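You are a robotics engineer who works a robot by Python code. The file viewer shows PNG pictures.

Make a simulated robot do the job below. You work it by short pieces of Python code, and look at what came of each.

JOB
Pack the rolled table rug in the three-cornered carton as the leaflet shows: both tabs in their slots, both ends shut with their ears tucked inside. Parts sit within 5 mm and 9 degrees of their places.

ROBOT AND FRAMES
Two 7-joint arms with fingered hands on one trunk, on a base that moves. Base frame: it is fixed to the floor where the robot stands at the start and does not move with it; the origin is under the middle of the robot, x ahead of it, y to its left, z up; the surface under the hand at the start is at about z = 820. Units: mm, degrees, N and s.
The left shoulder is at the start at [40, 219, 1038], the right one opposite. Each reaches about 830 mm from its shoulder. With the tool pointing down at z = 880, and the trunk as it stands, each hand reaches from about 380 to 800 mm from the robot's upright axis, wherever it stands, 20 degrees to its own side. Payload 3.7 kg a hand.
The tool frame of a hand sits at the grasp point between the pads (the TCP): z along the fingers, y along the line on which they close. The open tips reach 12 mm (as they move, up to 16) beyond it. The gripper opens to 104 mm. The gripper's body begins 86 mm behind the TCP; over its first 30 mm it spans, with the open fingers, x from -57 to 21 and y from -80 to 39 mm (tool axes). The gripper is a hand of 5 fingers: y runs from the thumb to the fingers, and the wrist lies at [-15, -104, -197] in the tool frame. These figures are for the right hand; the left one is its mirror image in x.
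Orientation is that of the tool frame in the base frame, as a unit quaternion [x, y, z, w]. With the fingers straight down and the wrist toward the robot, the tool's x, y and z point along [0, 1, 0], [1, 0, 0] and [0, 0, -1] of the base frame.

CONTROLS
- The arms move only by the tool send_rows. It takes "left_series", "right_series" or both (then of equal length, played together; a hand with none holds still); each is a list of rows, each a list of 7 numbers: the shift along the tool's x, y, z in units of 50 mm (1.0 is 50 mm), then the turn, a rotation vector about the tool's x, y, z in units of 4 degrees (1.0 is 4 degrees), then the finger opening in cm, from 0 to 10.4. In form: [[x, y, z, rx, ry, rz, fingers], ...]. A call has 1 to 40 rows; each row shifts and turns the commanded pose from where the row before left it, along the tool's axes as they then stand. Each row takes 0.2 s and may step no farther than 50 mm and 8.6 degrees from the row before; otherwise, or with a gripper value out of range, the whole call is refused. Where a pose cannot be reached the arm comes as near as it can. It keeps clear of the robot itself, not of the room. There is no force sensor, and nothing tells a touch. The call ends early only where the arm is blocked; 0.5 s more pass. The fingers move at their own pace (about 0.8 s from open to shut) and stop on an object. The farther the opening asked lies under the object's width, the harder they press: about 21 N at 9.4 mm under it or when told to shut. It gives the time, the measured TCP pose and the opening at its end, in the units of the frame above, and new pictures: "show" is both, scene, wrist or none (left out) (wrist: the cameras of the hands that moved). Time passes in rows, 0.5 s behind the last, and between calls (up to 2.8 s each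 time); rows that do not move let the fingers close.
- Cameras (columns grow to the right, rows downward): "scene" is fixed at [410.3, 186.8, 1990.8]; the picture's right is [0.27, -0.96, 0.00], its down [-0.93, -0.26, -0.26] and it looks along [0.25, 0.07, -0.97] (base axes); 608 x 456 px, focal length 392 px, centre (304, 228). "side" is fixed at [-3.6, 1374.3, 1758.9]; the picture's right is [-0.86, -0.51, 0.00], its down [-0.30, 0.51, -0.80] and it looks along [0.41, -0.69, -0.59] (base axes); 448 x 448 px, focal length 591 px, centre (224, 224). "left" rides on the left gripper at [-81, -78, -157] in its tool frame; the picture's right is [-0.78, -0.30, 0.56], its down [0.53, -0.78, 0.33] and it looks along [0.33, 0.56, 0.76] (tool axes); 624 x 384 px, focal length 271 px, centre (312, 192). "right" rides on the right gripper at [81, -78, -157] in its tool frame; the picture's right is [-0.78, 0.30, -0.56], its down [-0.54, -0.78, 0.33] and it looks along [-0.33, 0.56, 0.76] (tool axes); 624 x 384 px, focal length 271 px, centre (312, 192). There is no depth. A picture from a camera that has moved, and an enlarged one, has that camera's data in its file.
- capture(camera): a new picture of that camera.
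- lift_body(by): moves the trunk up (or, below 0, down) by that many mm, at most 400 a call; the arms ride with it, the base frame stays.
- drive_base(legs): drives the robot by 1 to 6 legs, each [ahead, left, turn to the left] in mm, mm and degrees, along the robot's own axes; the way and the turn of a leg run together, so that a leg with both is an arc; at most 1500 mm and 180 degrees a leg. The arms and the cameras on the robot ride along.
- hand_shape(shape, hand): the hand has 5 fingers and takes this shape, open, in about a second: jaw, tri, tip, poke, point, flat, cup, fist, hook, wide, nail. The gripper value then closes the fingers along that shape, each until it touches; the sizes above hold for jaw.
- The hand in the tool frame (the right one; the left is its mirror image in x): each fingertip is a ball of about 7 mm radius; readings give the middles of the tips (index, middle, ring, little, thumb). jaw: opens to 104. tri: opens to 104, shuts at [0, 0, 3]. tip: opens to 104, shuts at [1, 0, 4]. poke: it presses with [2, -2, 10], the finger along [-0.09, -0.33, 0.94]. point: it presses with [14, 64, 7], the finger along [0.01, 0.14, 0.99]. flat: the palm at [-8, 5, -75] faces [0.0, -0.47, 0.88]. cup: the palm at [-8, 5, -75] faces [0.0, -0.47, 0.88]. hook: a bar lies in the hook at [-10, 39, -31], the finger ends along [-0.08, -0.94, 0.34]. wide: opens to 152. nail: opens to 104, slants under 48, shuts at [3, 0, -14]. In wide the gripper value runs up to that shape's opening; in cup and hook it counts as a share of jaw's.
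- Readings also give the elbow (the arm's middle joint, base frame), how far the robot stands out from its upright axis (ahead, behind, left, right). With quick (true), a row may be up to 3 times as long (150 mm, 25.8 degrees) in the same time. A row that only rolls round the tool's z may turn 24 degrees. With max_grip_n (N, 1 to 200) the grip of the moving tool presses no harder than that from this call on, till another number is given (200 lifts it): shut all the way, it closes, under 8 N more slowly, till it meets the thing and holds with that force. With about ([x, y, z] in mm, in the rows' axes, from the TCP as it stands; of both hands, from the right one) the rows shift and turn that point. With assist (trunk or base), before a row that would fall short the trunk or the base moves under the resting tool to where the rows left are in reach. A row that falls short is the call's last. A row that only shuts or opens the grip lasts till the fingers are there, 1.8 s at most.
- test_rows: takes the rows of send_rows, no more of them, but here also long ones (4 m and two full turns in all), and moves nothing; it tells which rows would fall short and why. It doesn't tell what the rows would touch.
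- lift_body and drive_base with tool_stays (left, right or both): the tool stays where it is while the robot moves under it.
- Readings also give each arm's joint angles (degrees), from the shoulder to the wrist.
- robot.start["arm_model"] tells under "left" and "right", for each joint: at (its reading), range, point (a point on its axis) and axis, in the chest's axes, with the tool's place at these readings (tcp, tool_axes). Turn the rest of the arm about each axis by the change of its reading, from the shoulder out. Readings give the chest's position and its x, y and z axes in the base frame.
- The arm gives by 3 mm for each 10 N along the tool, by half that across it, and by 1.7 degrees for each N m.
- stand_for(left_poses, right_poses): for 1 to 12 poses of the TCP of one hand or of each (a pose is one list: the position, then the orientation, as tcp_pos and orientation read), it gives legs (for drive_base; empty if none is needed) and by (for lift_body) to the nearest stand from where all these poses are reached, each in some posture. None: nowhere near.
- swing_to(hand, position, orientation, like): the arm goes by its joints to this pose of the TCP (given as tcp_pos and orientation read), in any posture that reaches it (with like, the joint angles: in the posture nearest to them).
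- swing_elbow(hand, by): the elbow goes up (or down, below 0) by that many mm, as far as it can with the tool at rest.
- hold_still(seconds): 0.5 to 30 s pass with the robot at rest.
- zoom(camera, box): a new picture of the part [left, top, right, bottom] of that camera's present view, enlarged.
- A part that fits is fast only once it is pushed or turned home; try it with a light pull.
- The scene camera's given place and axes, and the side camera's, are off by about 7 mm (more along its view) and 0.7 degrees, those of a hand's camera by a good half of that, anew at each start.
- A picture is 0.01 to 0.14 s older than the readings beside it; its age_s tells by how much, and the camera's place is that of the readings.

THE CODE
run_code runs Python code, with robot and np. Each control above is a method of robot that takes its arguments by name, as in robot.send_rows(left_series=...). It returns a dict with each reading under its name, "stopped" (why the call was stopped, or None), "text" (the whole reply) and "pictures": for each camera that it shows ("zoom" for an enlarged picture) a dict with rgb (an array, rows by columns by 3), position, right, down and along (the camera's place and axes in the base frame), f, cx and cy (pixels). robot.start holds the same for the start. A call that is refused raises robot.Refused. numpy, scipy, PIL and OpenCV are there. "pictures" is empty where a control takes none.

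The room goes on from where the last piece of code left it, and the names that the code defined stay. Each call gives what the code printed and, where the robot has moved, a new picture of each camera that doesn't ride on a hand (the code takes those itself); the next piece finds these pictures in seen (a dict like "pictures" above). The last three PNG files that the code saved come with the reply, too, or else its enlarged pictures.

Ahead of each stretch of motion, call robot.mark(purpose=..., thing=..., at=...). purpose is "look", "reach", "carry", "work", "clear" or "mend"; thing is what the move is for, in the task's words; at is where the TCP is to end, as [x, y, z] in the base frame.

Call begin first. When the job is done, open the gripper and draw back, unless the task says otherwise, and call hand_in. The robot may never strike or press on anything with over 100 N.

Request:
begin()

```text
The code runs in /workdir/runs/start0.
t: 0.0
left_tcp_pos: [513.3, 315.8, 1046.7]
left_orientation: [0.707, 0.707, -0.001, -0.001]
left_width: 103.6
left_shape: jaw
left_fingertips: [[-6.3, 58.1, 3.1], [11.6, 58.9, 3.8], [28.7, 60.0, -0.8], [42.2, 57.5, -19.5], [0.6, -59.1, 2.4]]
left_joint angles: [78.1, 44.7, -27.1, 96.6, 57.4, -113.7, 26.1]
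left_elbow: [270.2, 437.6, 1003.5]
right_tcp_pos: [429.5, -173.0, 1059.5]
right_orientation: [0.707, 0.707, -0.001, -0.001]
right_width: 103.6
right_shape: jaw
right_fingertips: [[6.4, 57.7, 3.4], [-10.2, 59.2, 3.4], [-27.1, 59.3, -0.2], [-42.5, 57.0, -18.8], [0.3, -58.9, 1.6]]
right_joint angles: [96.5, 41.4, -50.4, 115.6, 76.0, -115.2, 63.1]
right_elbow: [284.8, -415.1, 1078.1]
trunk travel left (down, up): [-275.0, 196.0]
robot x, y, heading: [-0.3, -1.5, 0.2]
stands out: [589.0, 409.0, 514.0, 493.0]
chest position: [0.9, 0.3, 1037.8]
chest axes: [[1.0, 0.0, -0.0017], [0.0, 1.0, -0.0005], [0.0017, 0.0005, 1.0]]
at 0 s; pictures: scene, side
```

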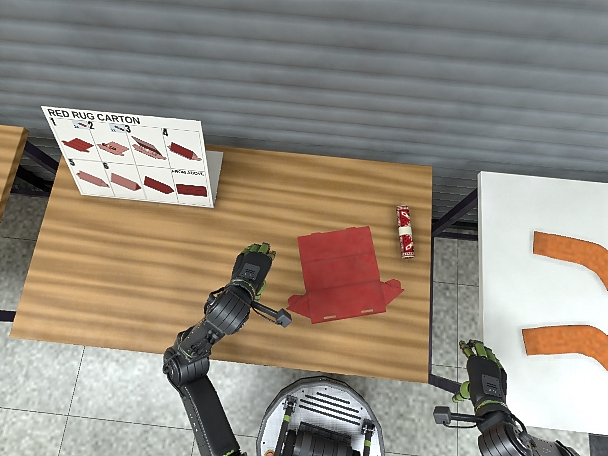

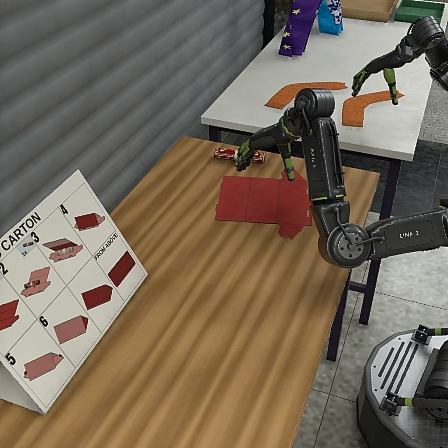

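```python
from PIL import Image
import os, json
print(robot.start.keys())
def save(p,name,scale=1):
    im=Image.fromarray(np.asarray(p['rgb']).astype(np.uint8))
    if scale!=1: im=im.resize((int(im.width*scale),int(im.height*scale)),Image.LANCZOS)
    im.save(name)
def Z(cam,box,name,scale=1):
    r=robot.zoom(camera=cam,box=box); p=r['pictures']['zoom']; save(p,name,scale); return p
z1=Z('scene',[35,95,225,220],'z1.png',2)
z2=Z('scene',[275,195,435,335],'z2.png',2)
z3=Z('side',[0,160,160,420],'z3.png',2)
print(z1['rgb'].shape, {k:v for k,v in z1.items() if k!='rgb'})
print(robot.start['arm_model'])
```

```text
dict_keys(['stopped', 'text', 't', 'left_tcp_pos', 'left_orientation', 'left_width', 'left_shape', 'left_fingertips', 'left_joint angles', 'left_elbow', 'right_tcp_pos', 'right_orientation', 'right_width', 'right_shape', 'right_fingertips', 'right_joint angles', 'right_elbow', 'trunk travel left (down, up)', 'robot x, y, heading', 'stands out', 'chest position', 'chest axes', 'pictures', 'arm_model'])
(456, 608, 3) {'position': array([ 410.3,  186.8, 1990.8]), 'right': array([ 0.2718, -0.9623,  0.    ]), 'down': array([-0.9303, -0.2628, -0.2558]), 'along': array([ 0.2462,  0.0695, -0.9667]), 'f': 1254.4, 'cx': 860.8, 'cy': 453.6, 'age_s': 0.038}
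{'left': {'at': [78.08, 44.72, -27.13, 96.63, 57.44, -113.69, 26.12], 'range': [[-66.0, 170.0], [-23.0, 147.0], [-147.0, 147.0], [2.0, 144.0], [-164.0, 164.0], [-115.0, 115.0], [-172.0, 172.0]], 'point': [[38.2, 150.2, 0.7], [38.2, 218.7, 0.8], [104.4, 285.6, -13.1], [268.8, 435.4, -29.2], [322.4, 410.8, 46.2], [404.6, 330.5, 208.8], [437.9, 330.5, 165.0]], 'axis': [[0.0, -1.0, -0.0005], [0.2049, -0.0004, 0.9788], [-0.6955, -0.7037, 0.1453], [0.5194, -0.6321, -0.575], [-0.4129, 0.4035, -0.8165], [-0.3509, -0.8978, -0.2661], [-0.6037, -0.0003, 0.7972]], 'slides': [False, False, False, False, False, False, False], 'tcp': [509.6, 315.6, 11.8], 'tool_axes': [[0.0, 1.0, 0.0004], [1.0, 0.0, 0.0024], [0.0024, 0.0004, -1.0]]}, 'right': {'at': [96.45, 41.37, -50.35, 115.55, 75.97, -115.23, 63.07], 'range': [[-66.0, 170.0], [-23.0, 147.0], [-147.0, 147.0], [2.0, 144.0], [-164.0, 164.0], [-115.0, 115.0], [-172.0, 172.0]], 'point': [[38.2, -151.1, 0.6], [38.2, -219.6, 0.6], [109.2, -282.5, 8.7], [283.4, -417.7, 41.5], [307.0, -349.1, 104.0], [320.7, -188.6, 221.0], [354.0, -188.6, 177.2]], 'axis': [[0.0, -1.0, -0.0005], [0.1141, 0.0004, -0.9935], [0.7455, -0.661, 0.0853], [-0.5068, -0.4791, 0.7166], [0.0689, 0.8061, 0.5877], [0.7108, -0.453, 0.538], [0.6038, 0.0007, -0.7971]], 'slides': [False, False, False, False, False, False, False], 'tcp': [425.7, -173.5, 24.1], 'tool_axes': [[-0.0003, 1.0, 0.0006], [1.0, 0.0003, 0.0025], [0.0025, 0.0006, -1.0]]}}
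at 0 s; pictures: z1.png, z2.png, z3.png
```

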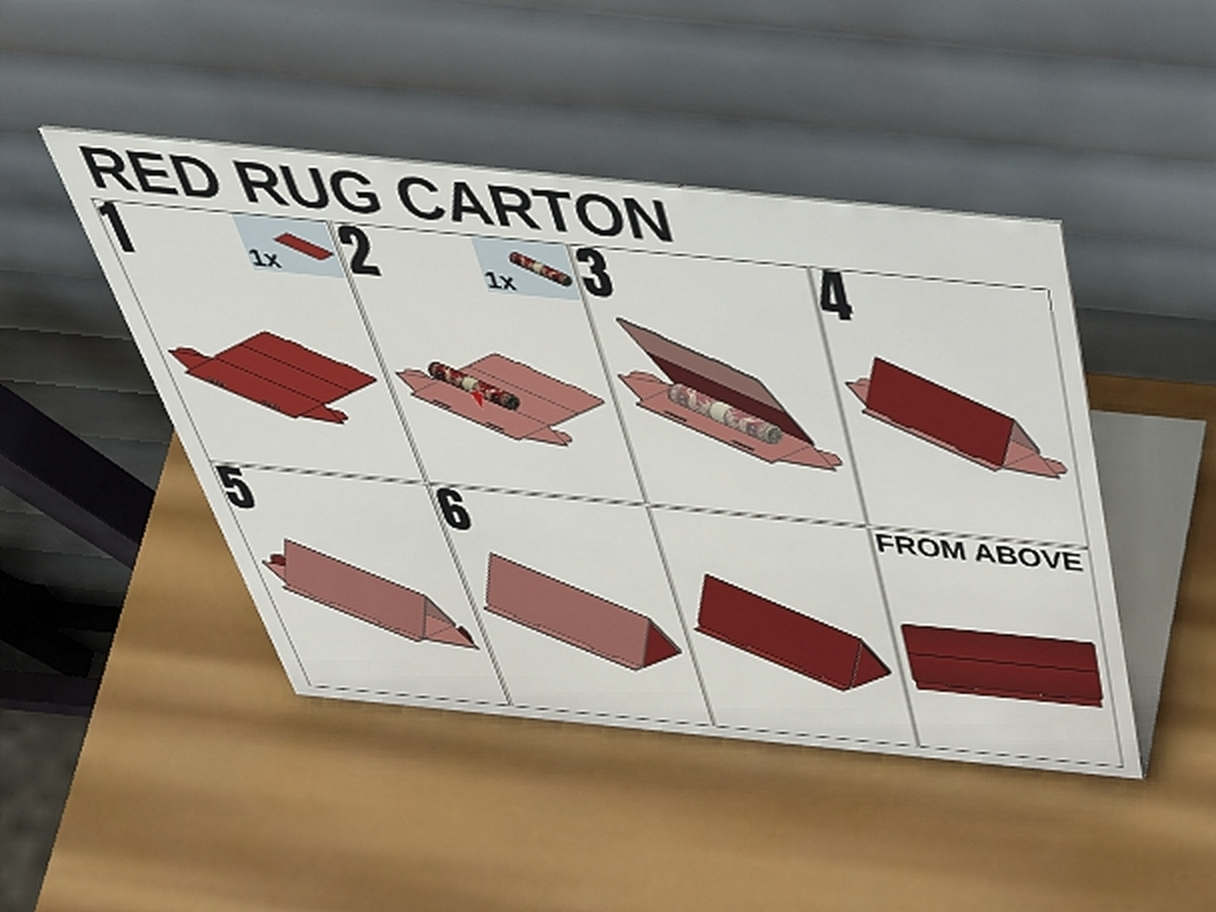

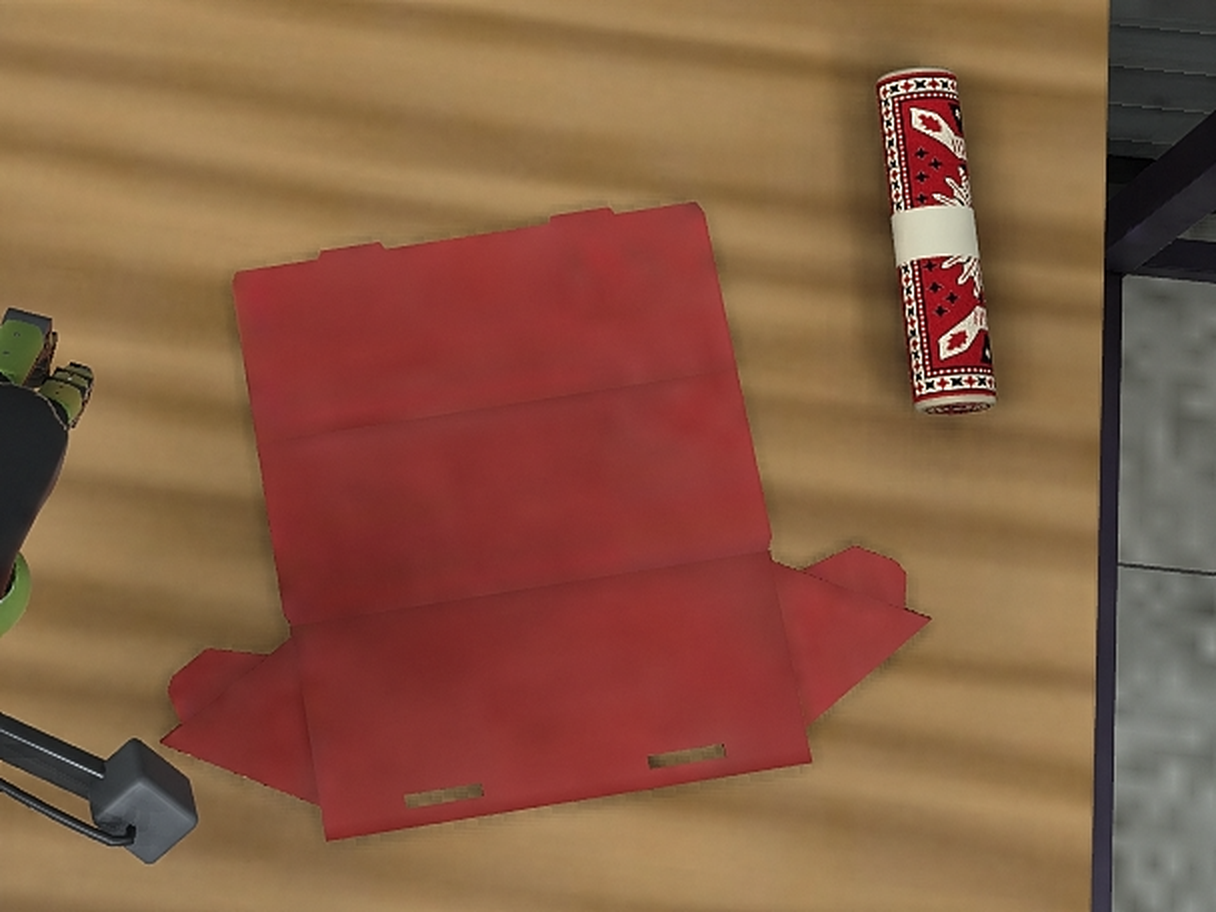

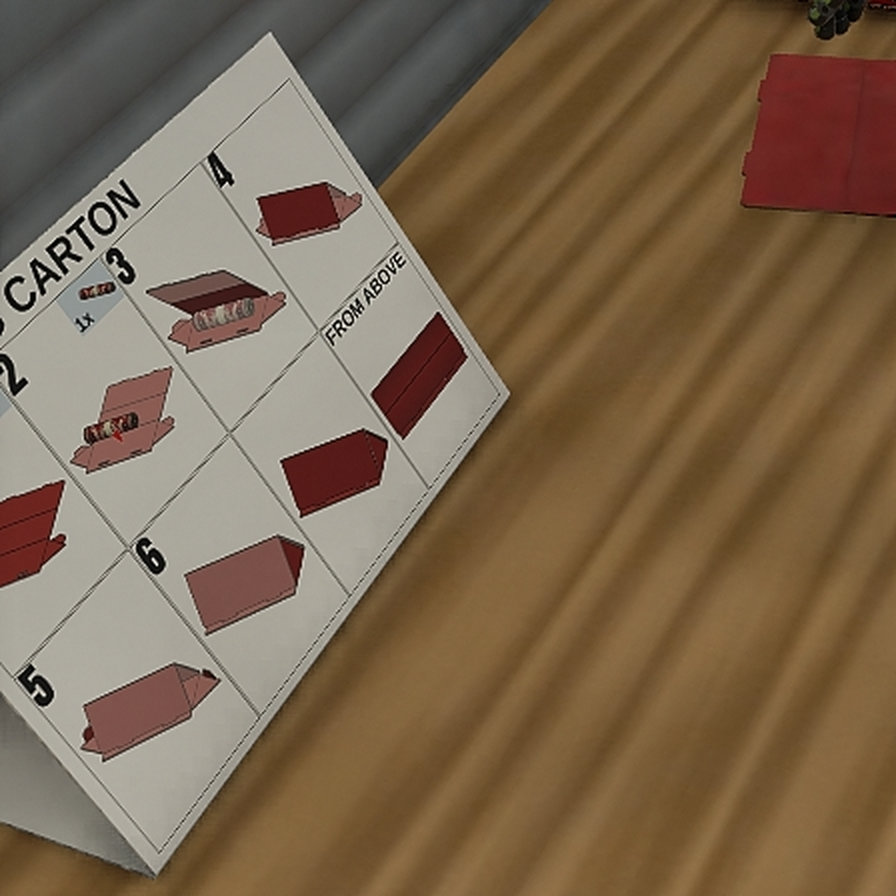

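```python
za=Z('scene',[58,115,138,175],'z1.png',2)
zb=Z('scene',[125,120,205,180],'z2.png',2)
zc=Z('scene',[68,155,148,215],'z3.png',2)
```

```text
at 0 s; pictures: z1.png, z2.png, z3.png
```

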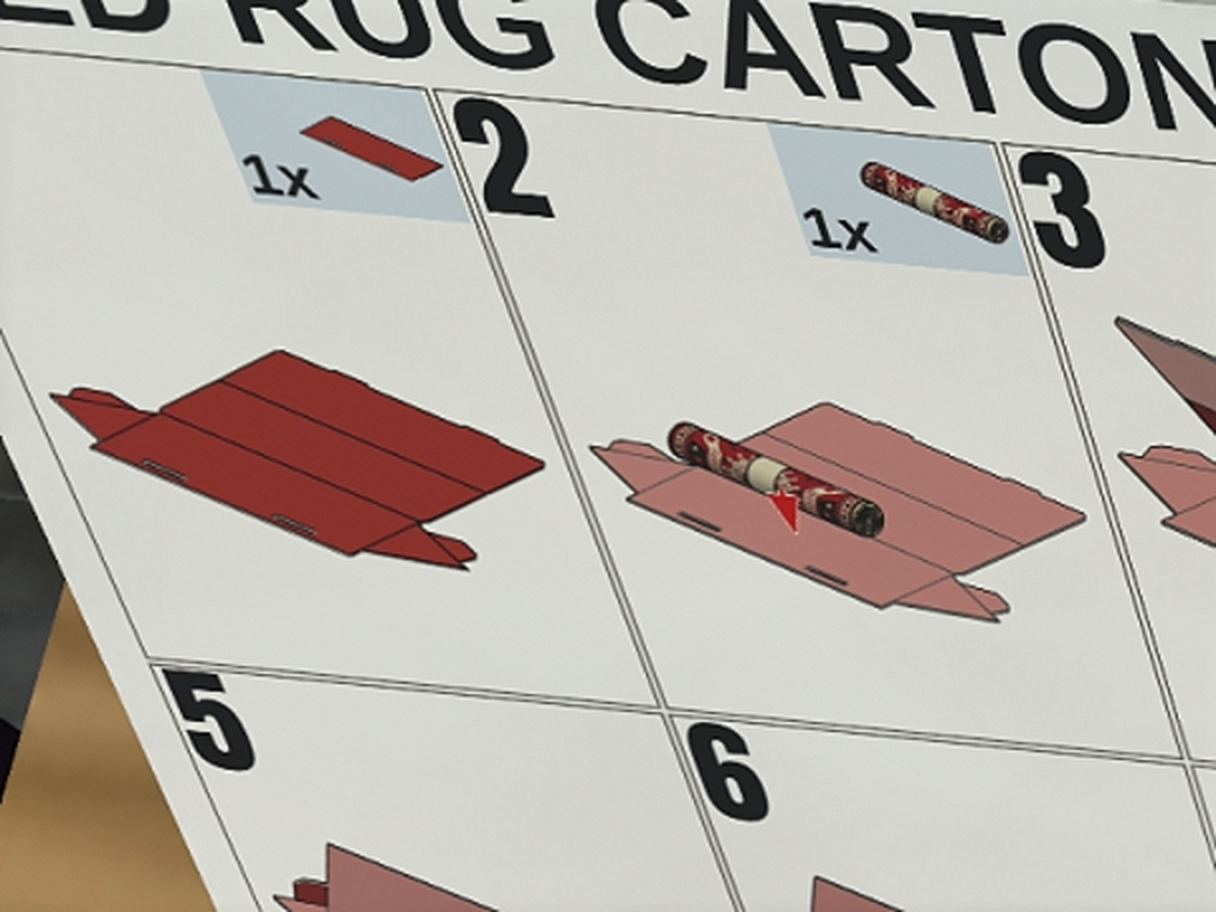

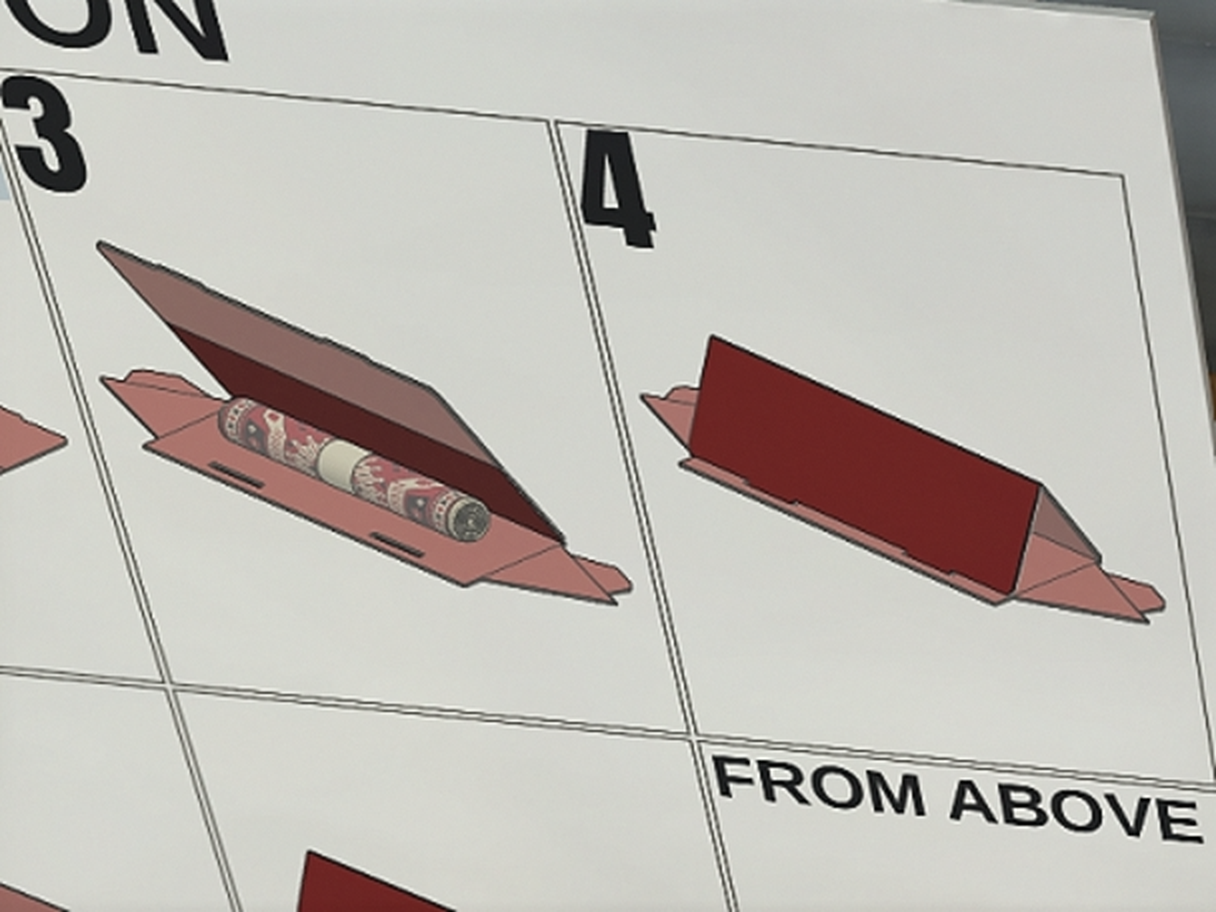

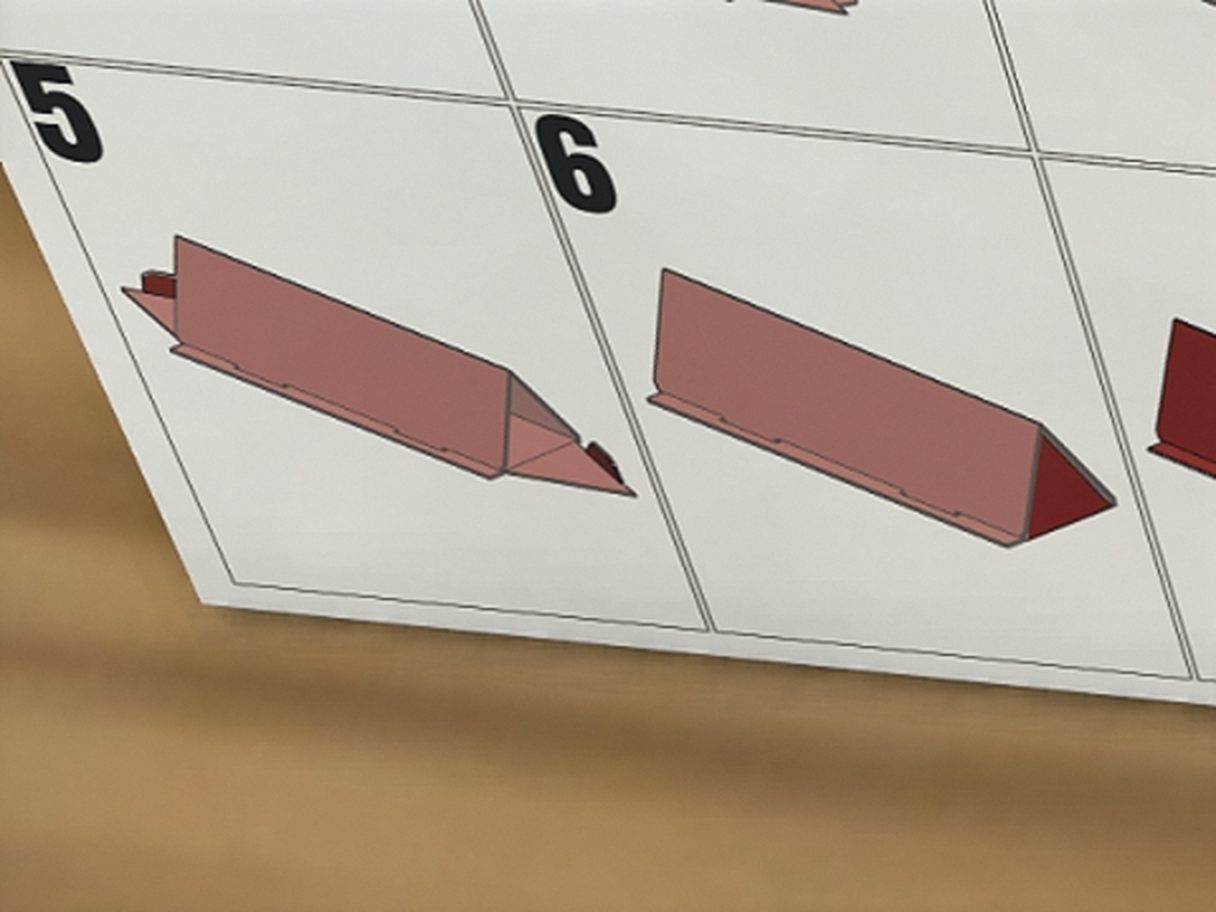

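```python
za=Z('scene',[135,155,215,215],'z1.png',2)
zb=Z('side',[15,300,105,390],'z2.png',2)
zc=Z('side',[35,205,115,285],'z3.png',2)
```

```text
at 0 s; pictures: z1.png, z2.png, z3.png
```

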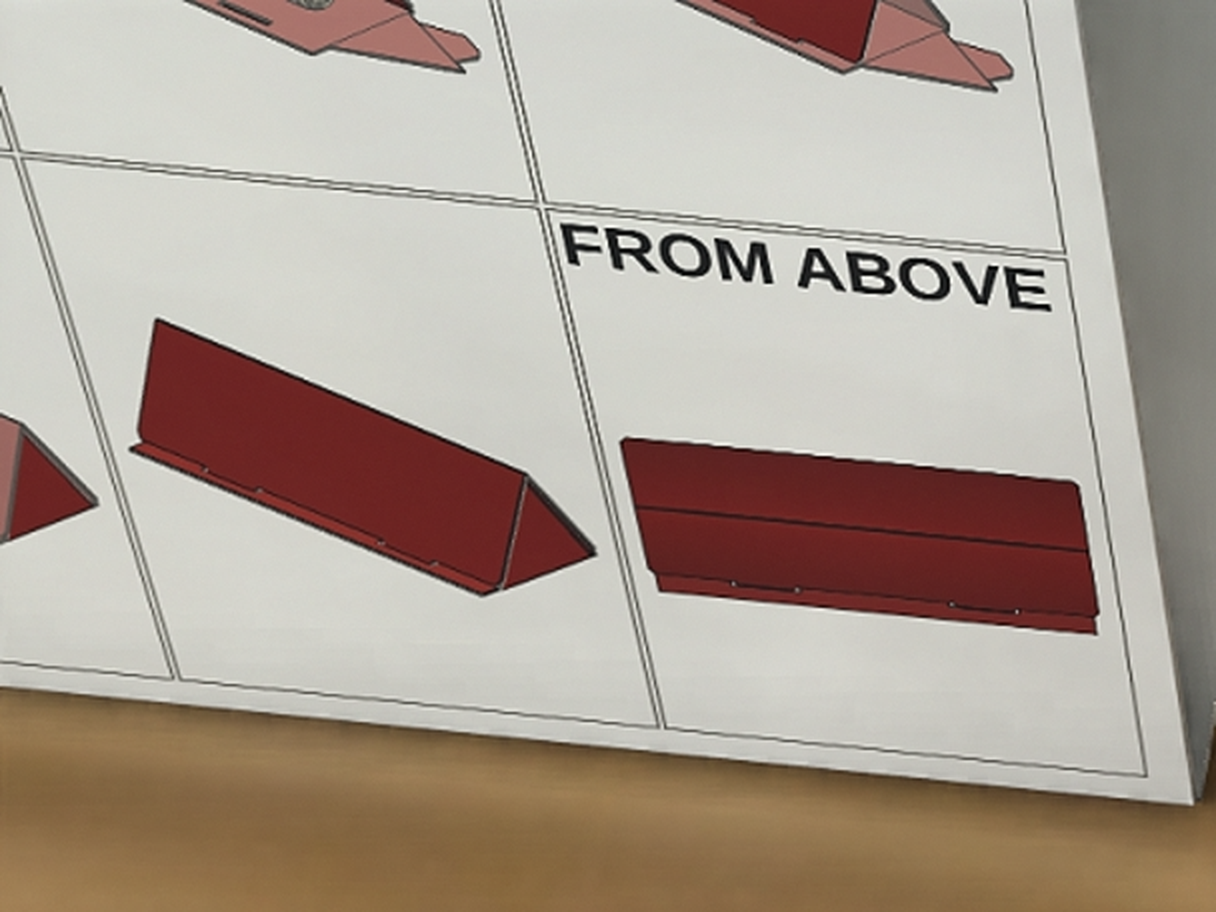

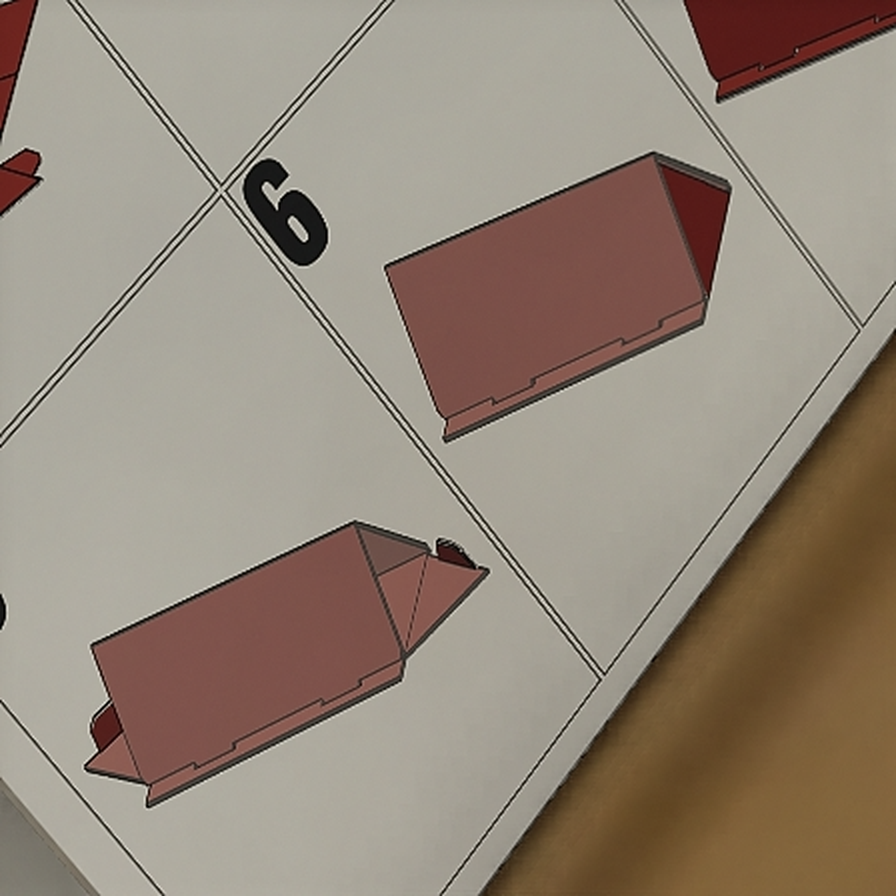

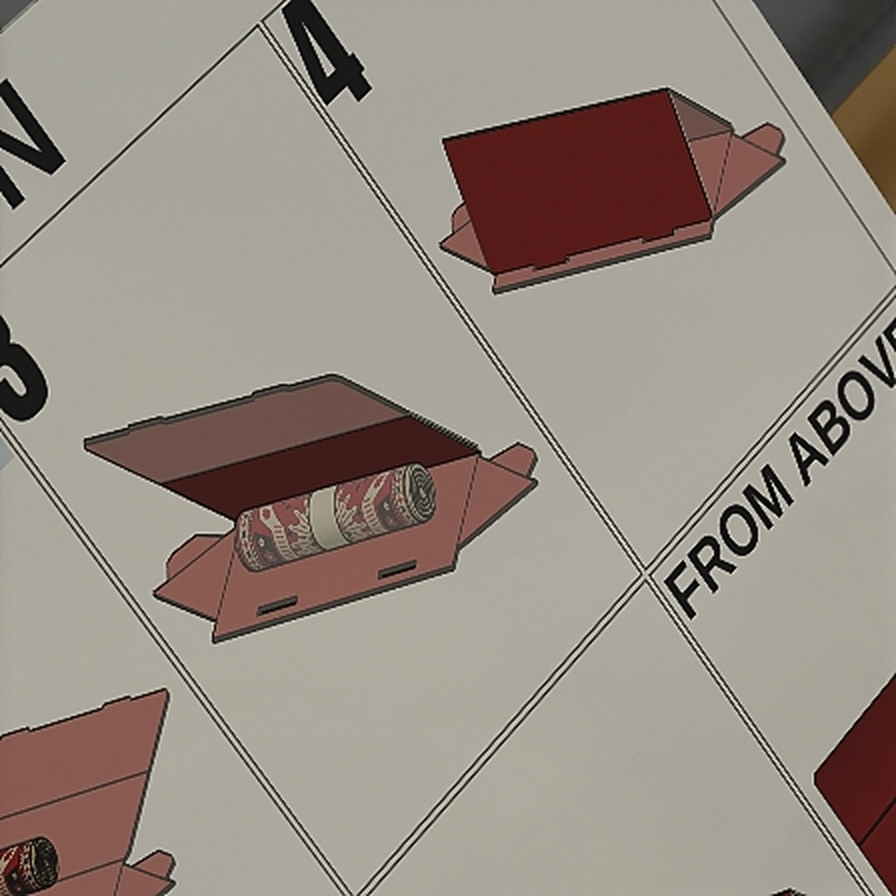

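```python
sA=Z('side',[205,135,335,265],'z1.png',2)
cl=robot.capture(camera='left')['pictures']['left']; save(cl,'z2.png',2)
cr=robot.capture(camera='right')['pictures']['right']; save(cr,'z3.png',2)
for p in (sA,cl,cr): print({k:v for k,v in p.items() if k!='rgb'})
```

```text
{'position': array([  -3.6, 1374.3, 1758.9]), 'right': array([-0.858 , -0.5136,  0.    ]), 'down': array([-0.305 ,  0.5096, -0.8046]), 'along': array([ 0.4132, -0.6903, -0.5939]), 'f': 2036.3, 'cx': 65.5, 'cy': 306.7, 'age_s': 0.051}
{'position': array([ 435.2,  235.8, 1204.6]), 'right': array([-0.2979, -0.7758, -0.5563]), 'down': array([-0.7772,  0.5354, -0.3306]), 'along': array([ 0.5543,  0.3338, -0.7624]), 'f': 270.8, 'cx': 312.0, 'cy': 192.0, 'age_s': 0.052}
{'position': array([ 352.2,  -90.8, 1216.9]), 'right': array([ 0.2981, -0.7744,  0.5581]), 'down': array([-0.7759, -0.5372, -0.3308]), 'along': array([ 0.556 , -0.3344, -0.7609]), 'f': 270.8, 'cx': 312.0, 'cy': 192.0, 'age_s': 0.041}
at 0 s; pictures: z1.png, z2.png, z3.png
```

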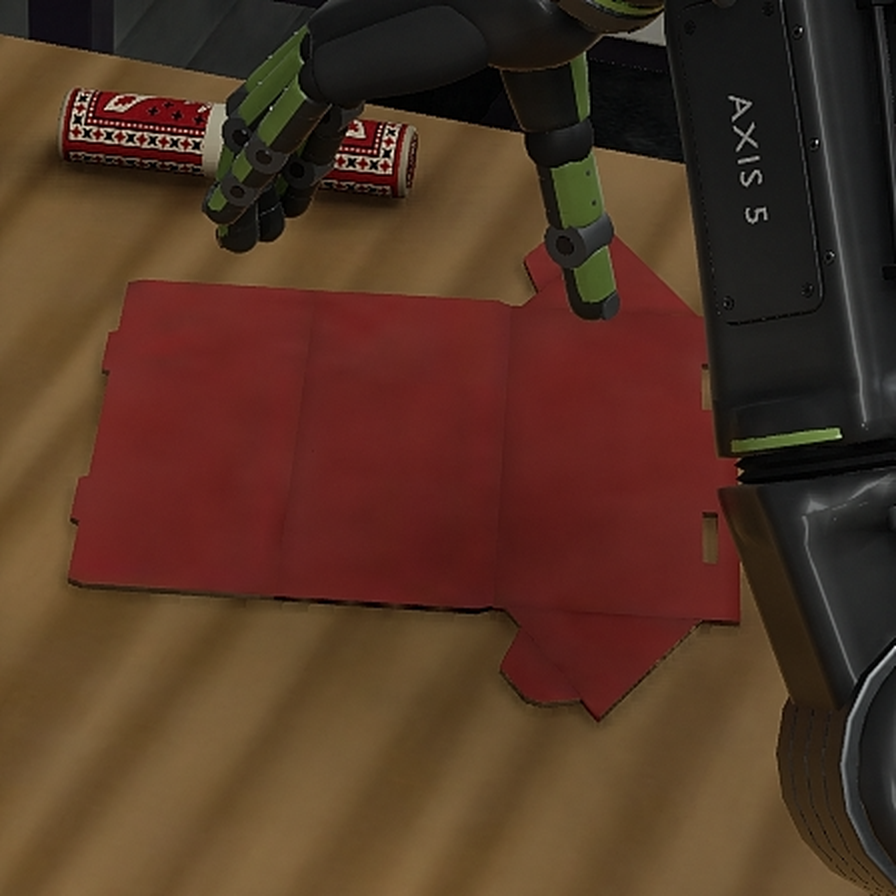

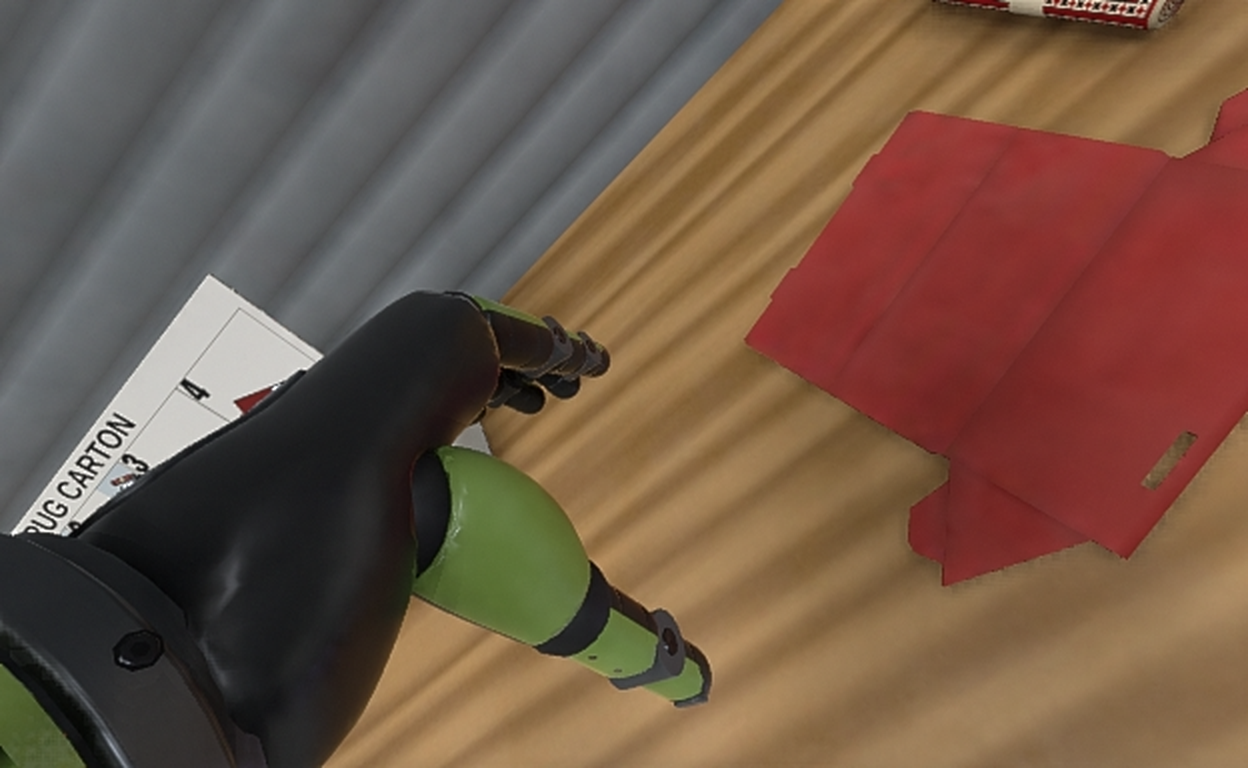

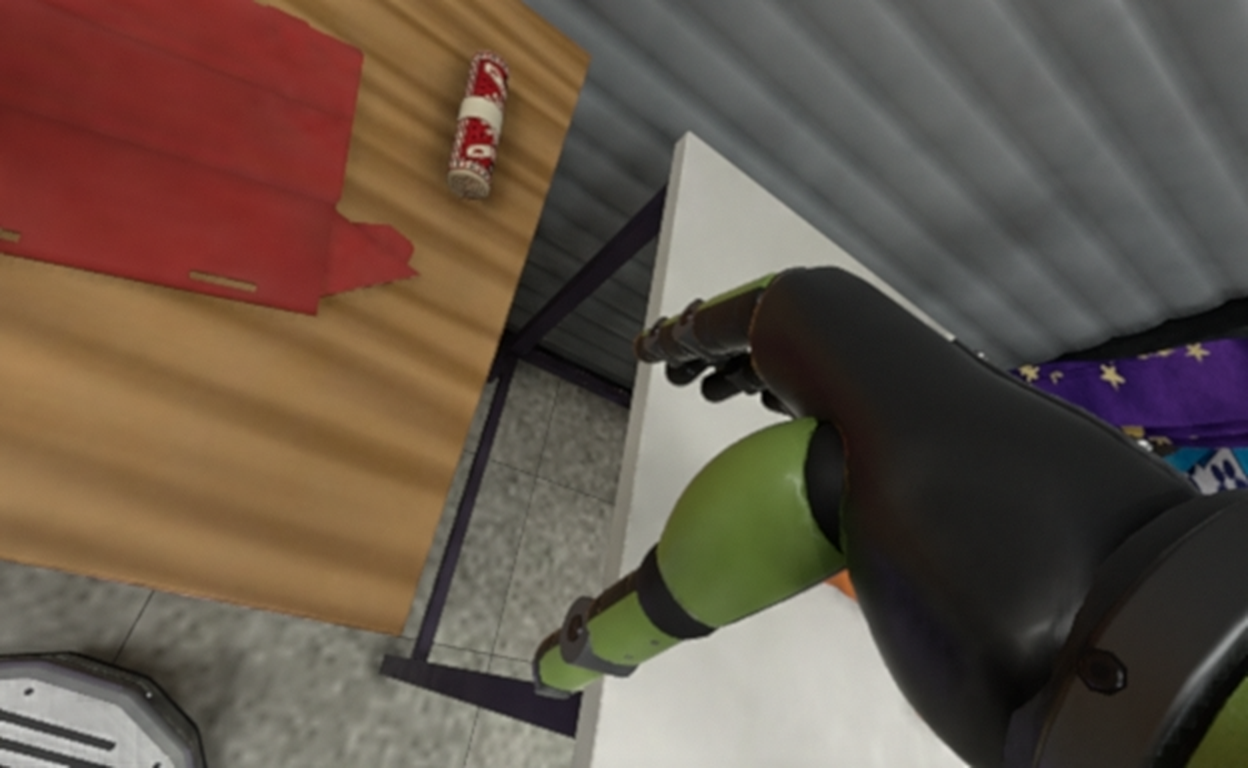

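```python
def ray(p,u,v,s=1):
    # u,v in an image scaled by s (pixel-edge convention)
    u=u/s; v=v/s
    d=np.array(p['along'])+np.array(p['right'])*(u-p['cx'])/p['f']+np.array(p['down'])*(v-p['cy'])/p['f']
    return np.array(p['position'],float), d/np.linalg.norm(d)
def onz(p,u,v,z,s=1):
    o,d=ray(p,u,v,s); return o+d*(z-o[2])/d[2]
def proj(p,X,s=1):
    d=np.array(X,float)-np.array(p['position']); w=d@np.array(p['along'])
    return np.array([p['cx']+p['f']*(d@np.array(p['right']))/w, p['cy']+p['f']*(d@np.array(p['down']))/w]).T*s
def tri(rs):
    A=np.zeros((3,3));b=np.zeros(3)
    for o,d in rs:
        M=np.eye(3)-np.outer(d,d);A+=M;b+=M@o
    X=np.linalg.solve(A,b)
    return X,[round(float(np.linalg.norm(np.cross(X-o,d))),1) for o,d in rs]
np.set_printoptions(precision=1,suppress=True,linewidth=160)
pts={'farL':dict(sc=(234,273),sd=(68,582),l=(745,342)),
'farR':dict(sc=(702,202),sd=(130,281),l=(914,110),r=(363,53)),
'nearL':dict(sc=(327,840),sd=(739,621),l=(1128,559)),
'nearR':dict(sc=(811,762),r=(317,316)),
'tipL':dict(sc=(160,741),sd=(598,719),l=(943,586)),
'tipR':dict(sc=(932,619),r=(420,274)),
'hingeL':dict(sc=(290,626),sd=(495,607),l=(948,457)),
'hingeR':dict(sc=(770,550),sd=(512,306),l=(1174,157),r=(335,206))}
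cams=dict(sc=z2,sd=sA,l=cl,r=cr)
for k,v in pts.items():
    X,e=tri([ray(cams[c],*uv,2) for c,uv in v.items()])
    print(k,X,e,{c:onz(cams[c],*uv,822,2)[:2] for c,uv in v.items()})
```

```text
farL [675.6 285.1 826.5] [3.6, 1.2, 2.9] {'sc': array([675.5, 282.1]), 'sd': array([680. , 280.2]), 'l': array([678.7, 288.7])}
farR [769.7  82.3 825.8] [4.2, 0.7, 3.8, 1.0] {'sc': array([769. ,  78.1]), 'sd': array([773.8,  76.4]), 'l': array([772.8,  84.8]), 'r': array([775.2,  84.3])}
nearL [440.6 174.  825.7] [4.5, 1.6, 3.4] {'sc': array([437.5, 170.8]), 'sd': array([444.1, 168.9]), 'l': array([442.4, 176.4])}
nearR [528.5 -26.9 837.8] [1.3, 1.3] {'sc': array([529.2, -28.9]), 'r': array([536.9, -25.2])}
tipL [461.2 257.1 826.1] [3.9, 1.0, 3.1] {'sc': array([458.7, 254.5]), 'sd': array([464.1, 252.7]), 'l': array([463.3, 259.9])}
tipR [603.  -63.4 840.3] [0.4, 0.4] {'sc': array([606.3, -67.8]), 'r': array([614.9, -61.8])}
hingeL [525.1 214.5 826.4] [2.9, 1.5, 2.0] {'sc': array([523.9, 212.1]), 'sd': array([529.2, 209.2]), 'l': array([526.3, 216.3])}
hingeR [619.3  14.2 824.7] [4.8, 0.7, 4.3, 1.7] {'sc': array([616.8,  10.1]), 'sd': array([621.9,   9.3]), 'l': array([621.1,  17.4]), 'r': array([623.2,  15.4])}
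at 0 s; pictures: none, as the robot has not moved
```

```python
a=Z('side',[212,185,287,260],'z1.png',2)
b=Z('side',[255,180,325,250],'z2.png',2)
c=Z('left',[440,200,610,304],'z3.png',2)
```

```text
at 0 s; pictures: z1.png, z2.png, z3.png
```

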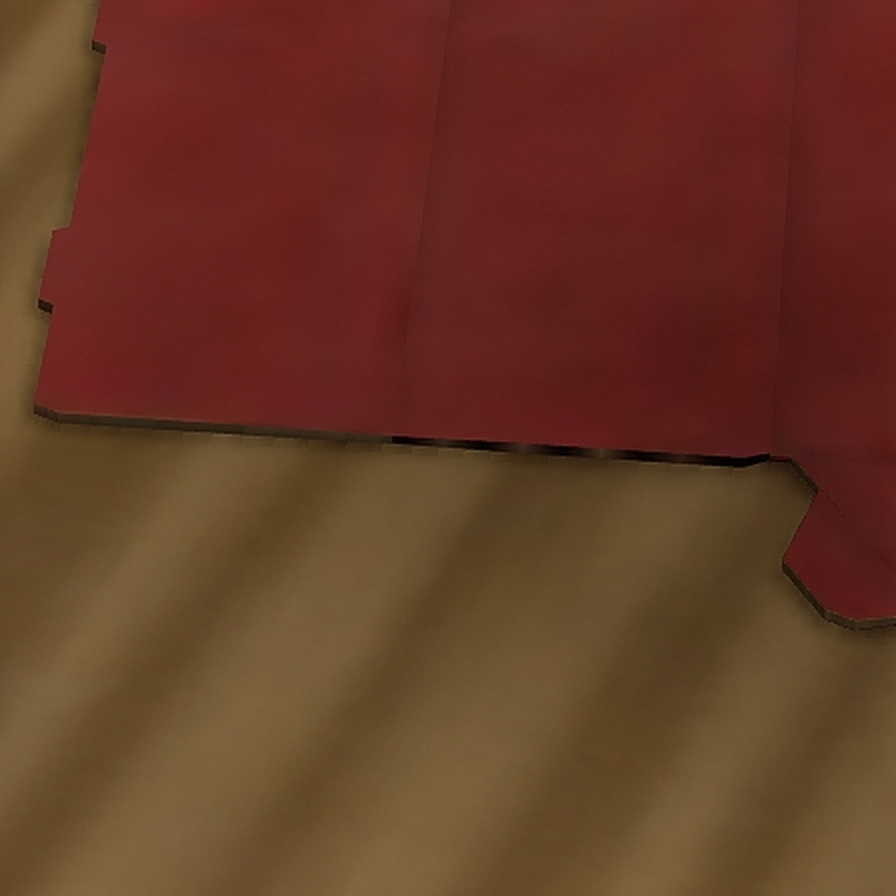

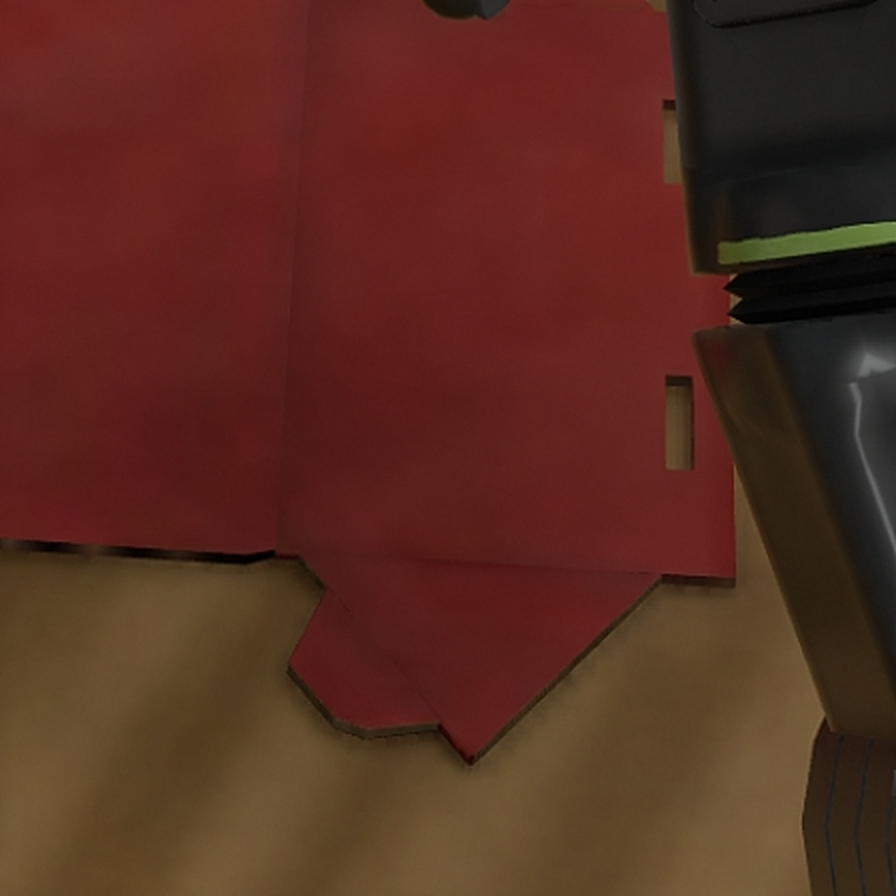

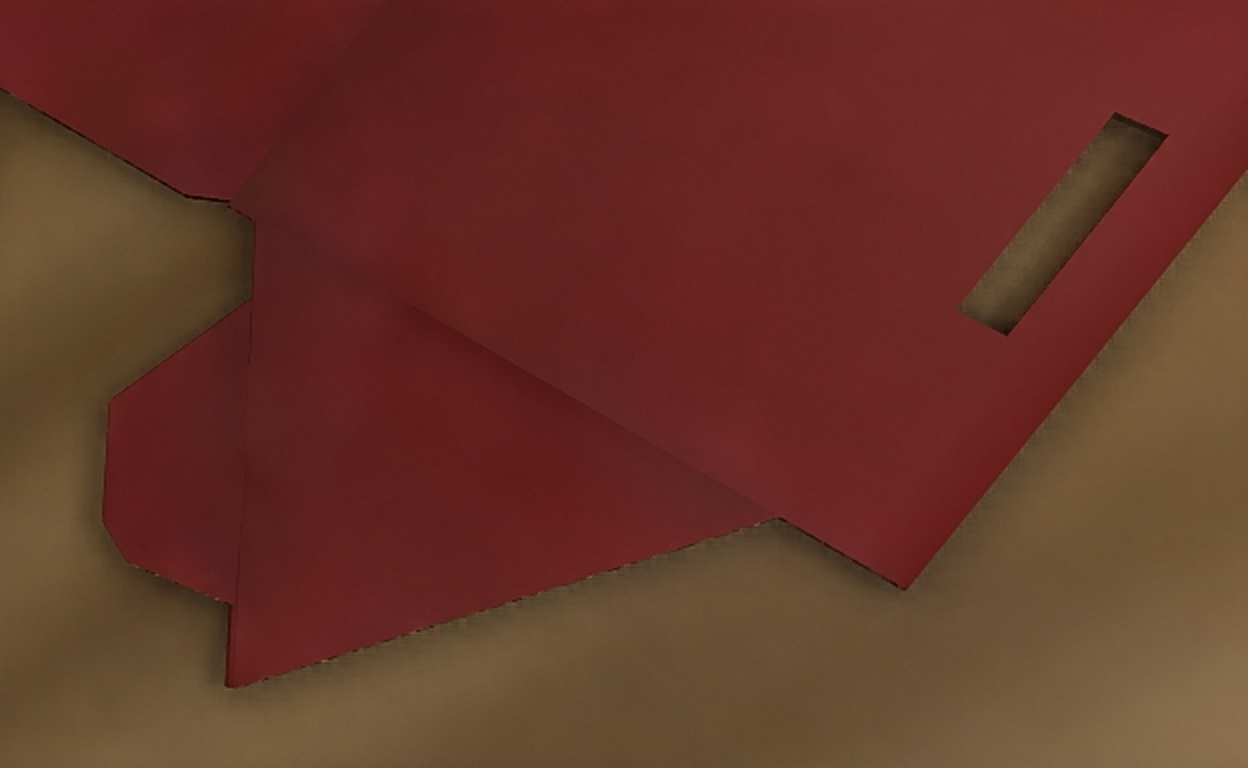

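```python
import cv2
from PIL import ImageDraw
def projN(p,X):
    d=X-np.array(p['position']); w=d@np.array(p['along'])
    return p['cx']+p['f']*(d@np.array(p['right']))/w, p['cy']+p['f']*(d@np.array(p['down']))/w
def rect(p,O,ang,z,ur,vr,k=4,grid=10,name=None):
    # image: up = +u, left=+v
    a=np.radians(ang); U=np.array([np.cos(a),np.sin(a),0]); V=np.array([-np.sin(a),np.cos(a),0])
    us=ur[1]-(np.arange(int((ur[1]-ur[0])*k))+.5)/k; vs=vr[1]-(np.arange(int((vr[1]-vr[0])*k))+.5)/k
    X=np.array([O[0],O[1],z])+us[:,None,None]*U+vs[None,:,None]*V
    mx,my=projN(p,X)
    im=cv2.remap(np.asarray(p['rgb']).astype(np.uint8),(mx-.5).astype(np.float32),(my-.5).astype(np.float32),cv2.INTER_CUBIC)
    I=Image.fromarray(im); d=ImageDraw.Draw(I,'RGBA')
    if grid:
        for u in range(int(np.ceil(ur[0]/grid)*grid),int(ur[1])+1,grid):
            y=(ur[1]-u)*k; d.line([(0,y),(I.width,y)],fill=(255,255,255,110 if u%(5*grid)==0 else 35)); 
            if u%(2*grid)==0:d.text((2,y),str(u),fill=(255,255,0,255))
        for v in range(int(np.ceil(vr[0]/grid)*grid),int(vr[1])+1,grid):
            x=(vr[1]-v)*k; d.line([(x,0),(x,I.height)],fill=(255,255,255,110 if v%(5*grid)==0 else 35))
            if v%(2*grid)==0:d.text((x+1,2),str(v),fill=(255,255,0,255))
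    if name: I.save(name)
    return I
zs=Z('scene',[282,218,412,330],'tmp.png')
O0=np.array([570.3,111.1]); 
rect(zs,O0,24.8,823,(-110,190),(-190,190),k=3.2,name='r1.png')
zl=Z('left',[360,40,624,304],'tmp2.png')
rect(zl,O0+[3,6],24.8,823,(-110,190),(-190,190),k=3.2,name='r2.png')
os.remove('tmp.png');os.remove('tmp2.png')
for nm,uv in dict(tfL=(10,338),tfR=(428,381),tbR=(432,165),tbL=(222,147),w_bl=(481,171),w_fl=(484,420)).items():
    print(nm,onz(robot.start['pictures']['scene'],*uv,820))
```

```text
tfL [163.7 995.7 820. ]
tfR [ 376.4 -183.7  820. ]
tbR [1023.1  -69.3  820. ]
tbL [899.2 603.3 820. ]
w_bl [1045.4 -224.8  820. ]
w_fl [ 319.5 -350.5  820. ]
at 0 s; pictures: r1.png, r2.png
```

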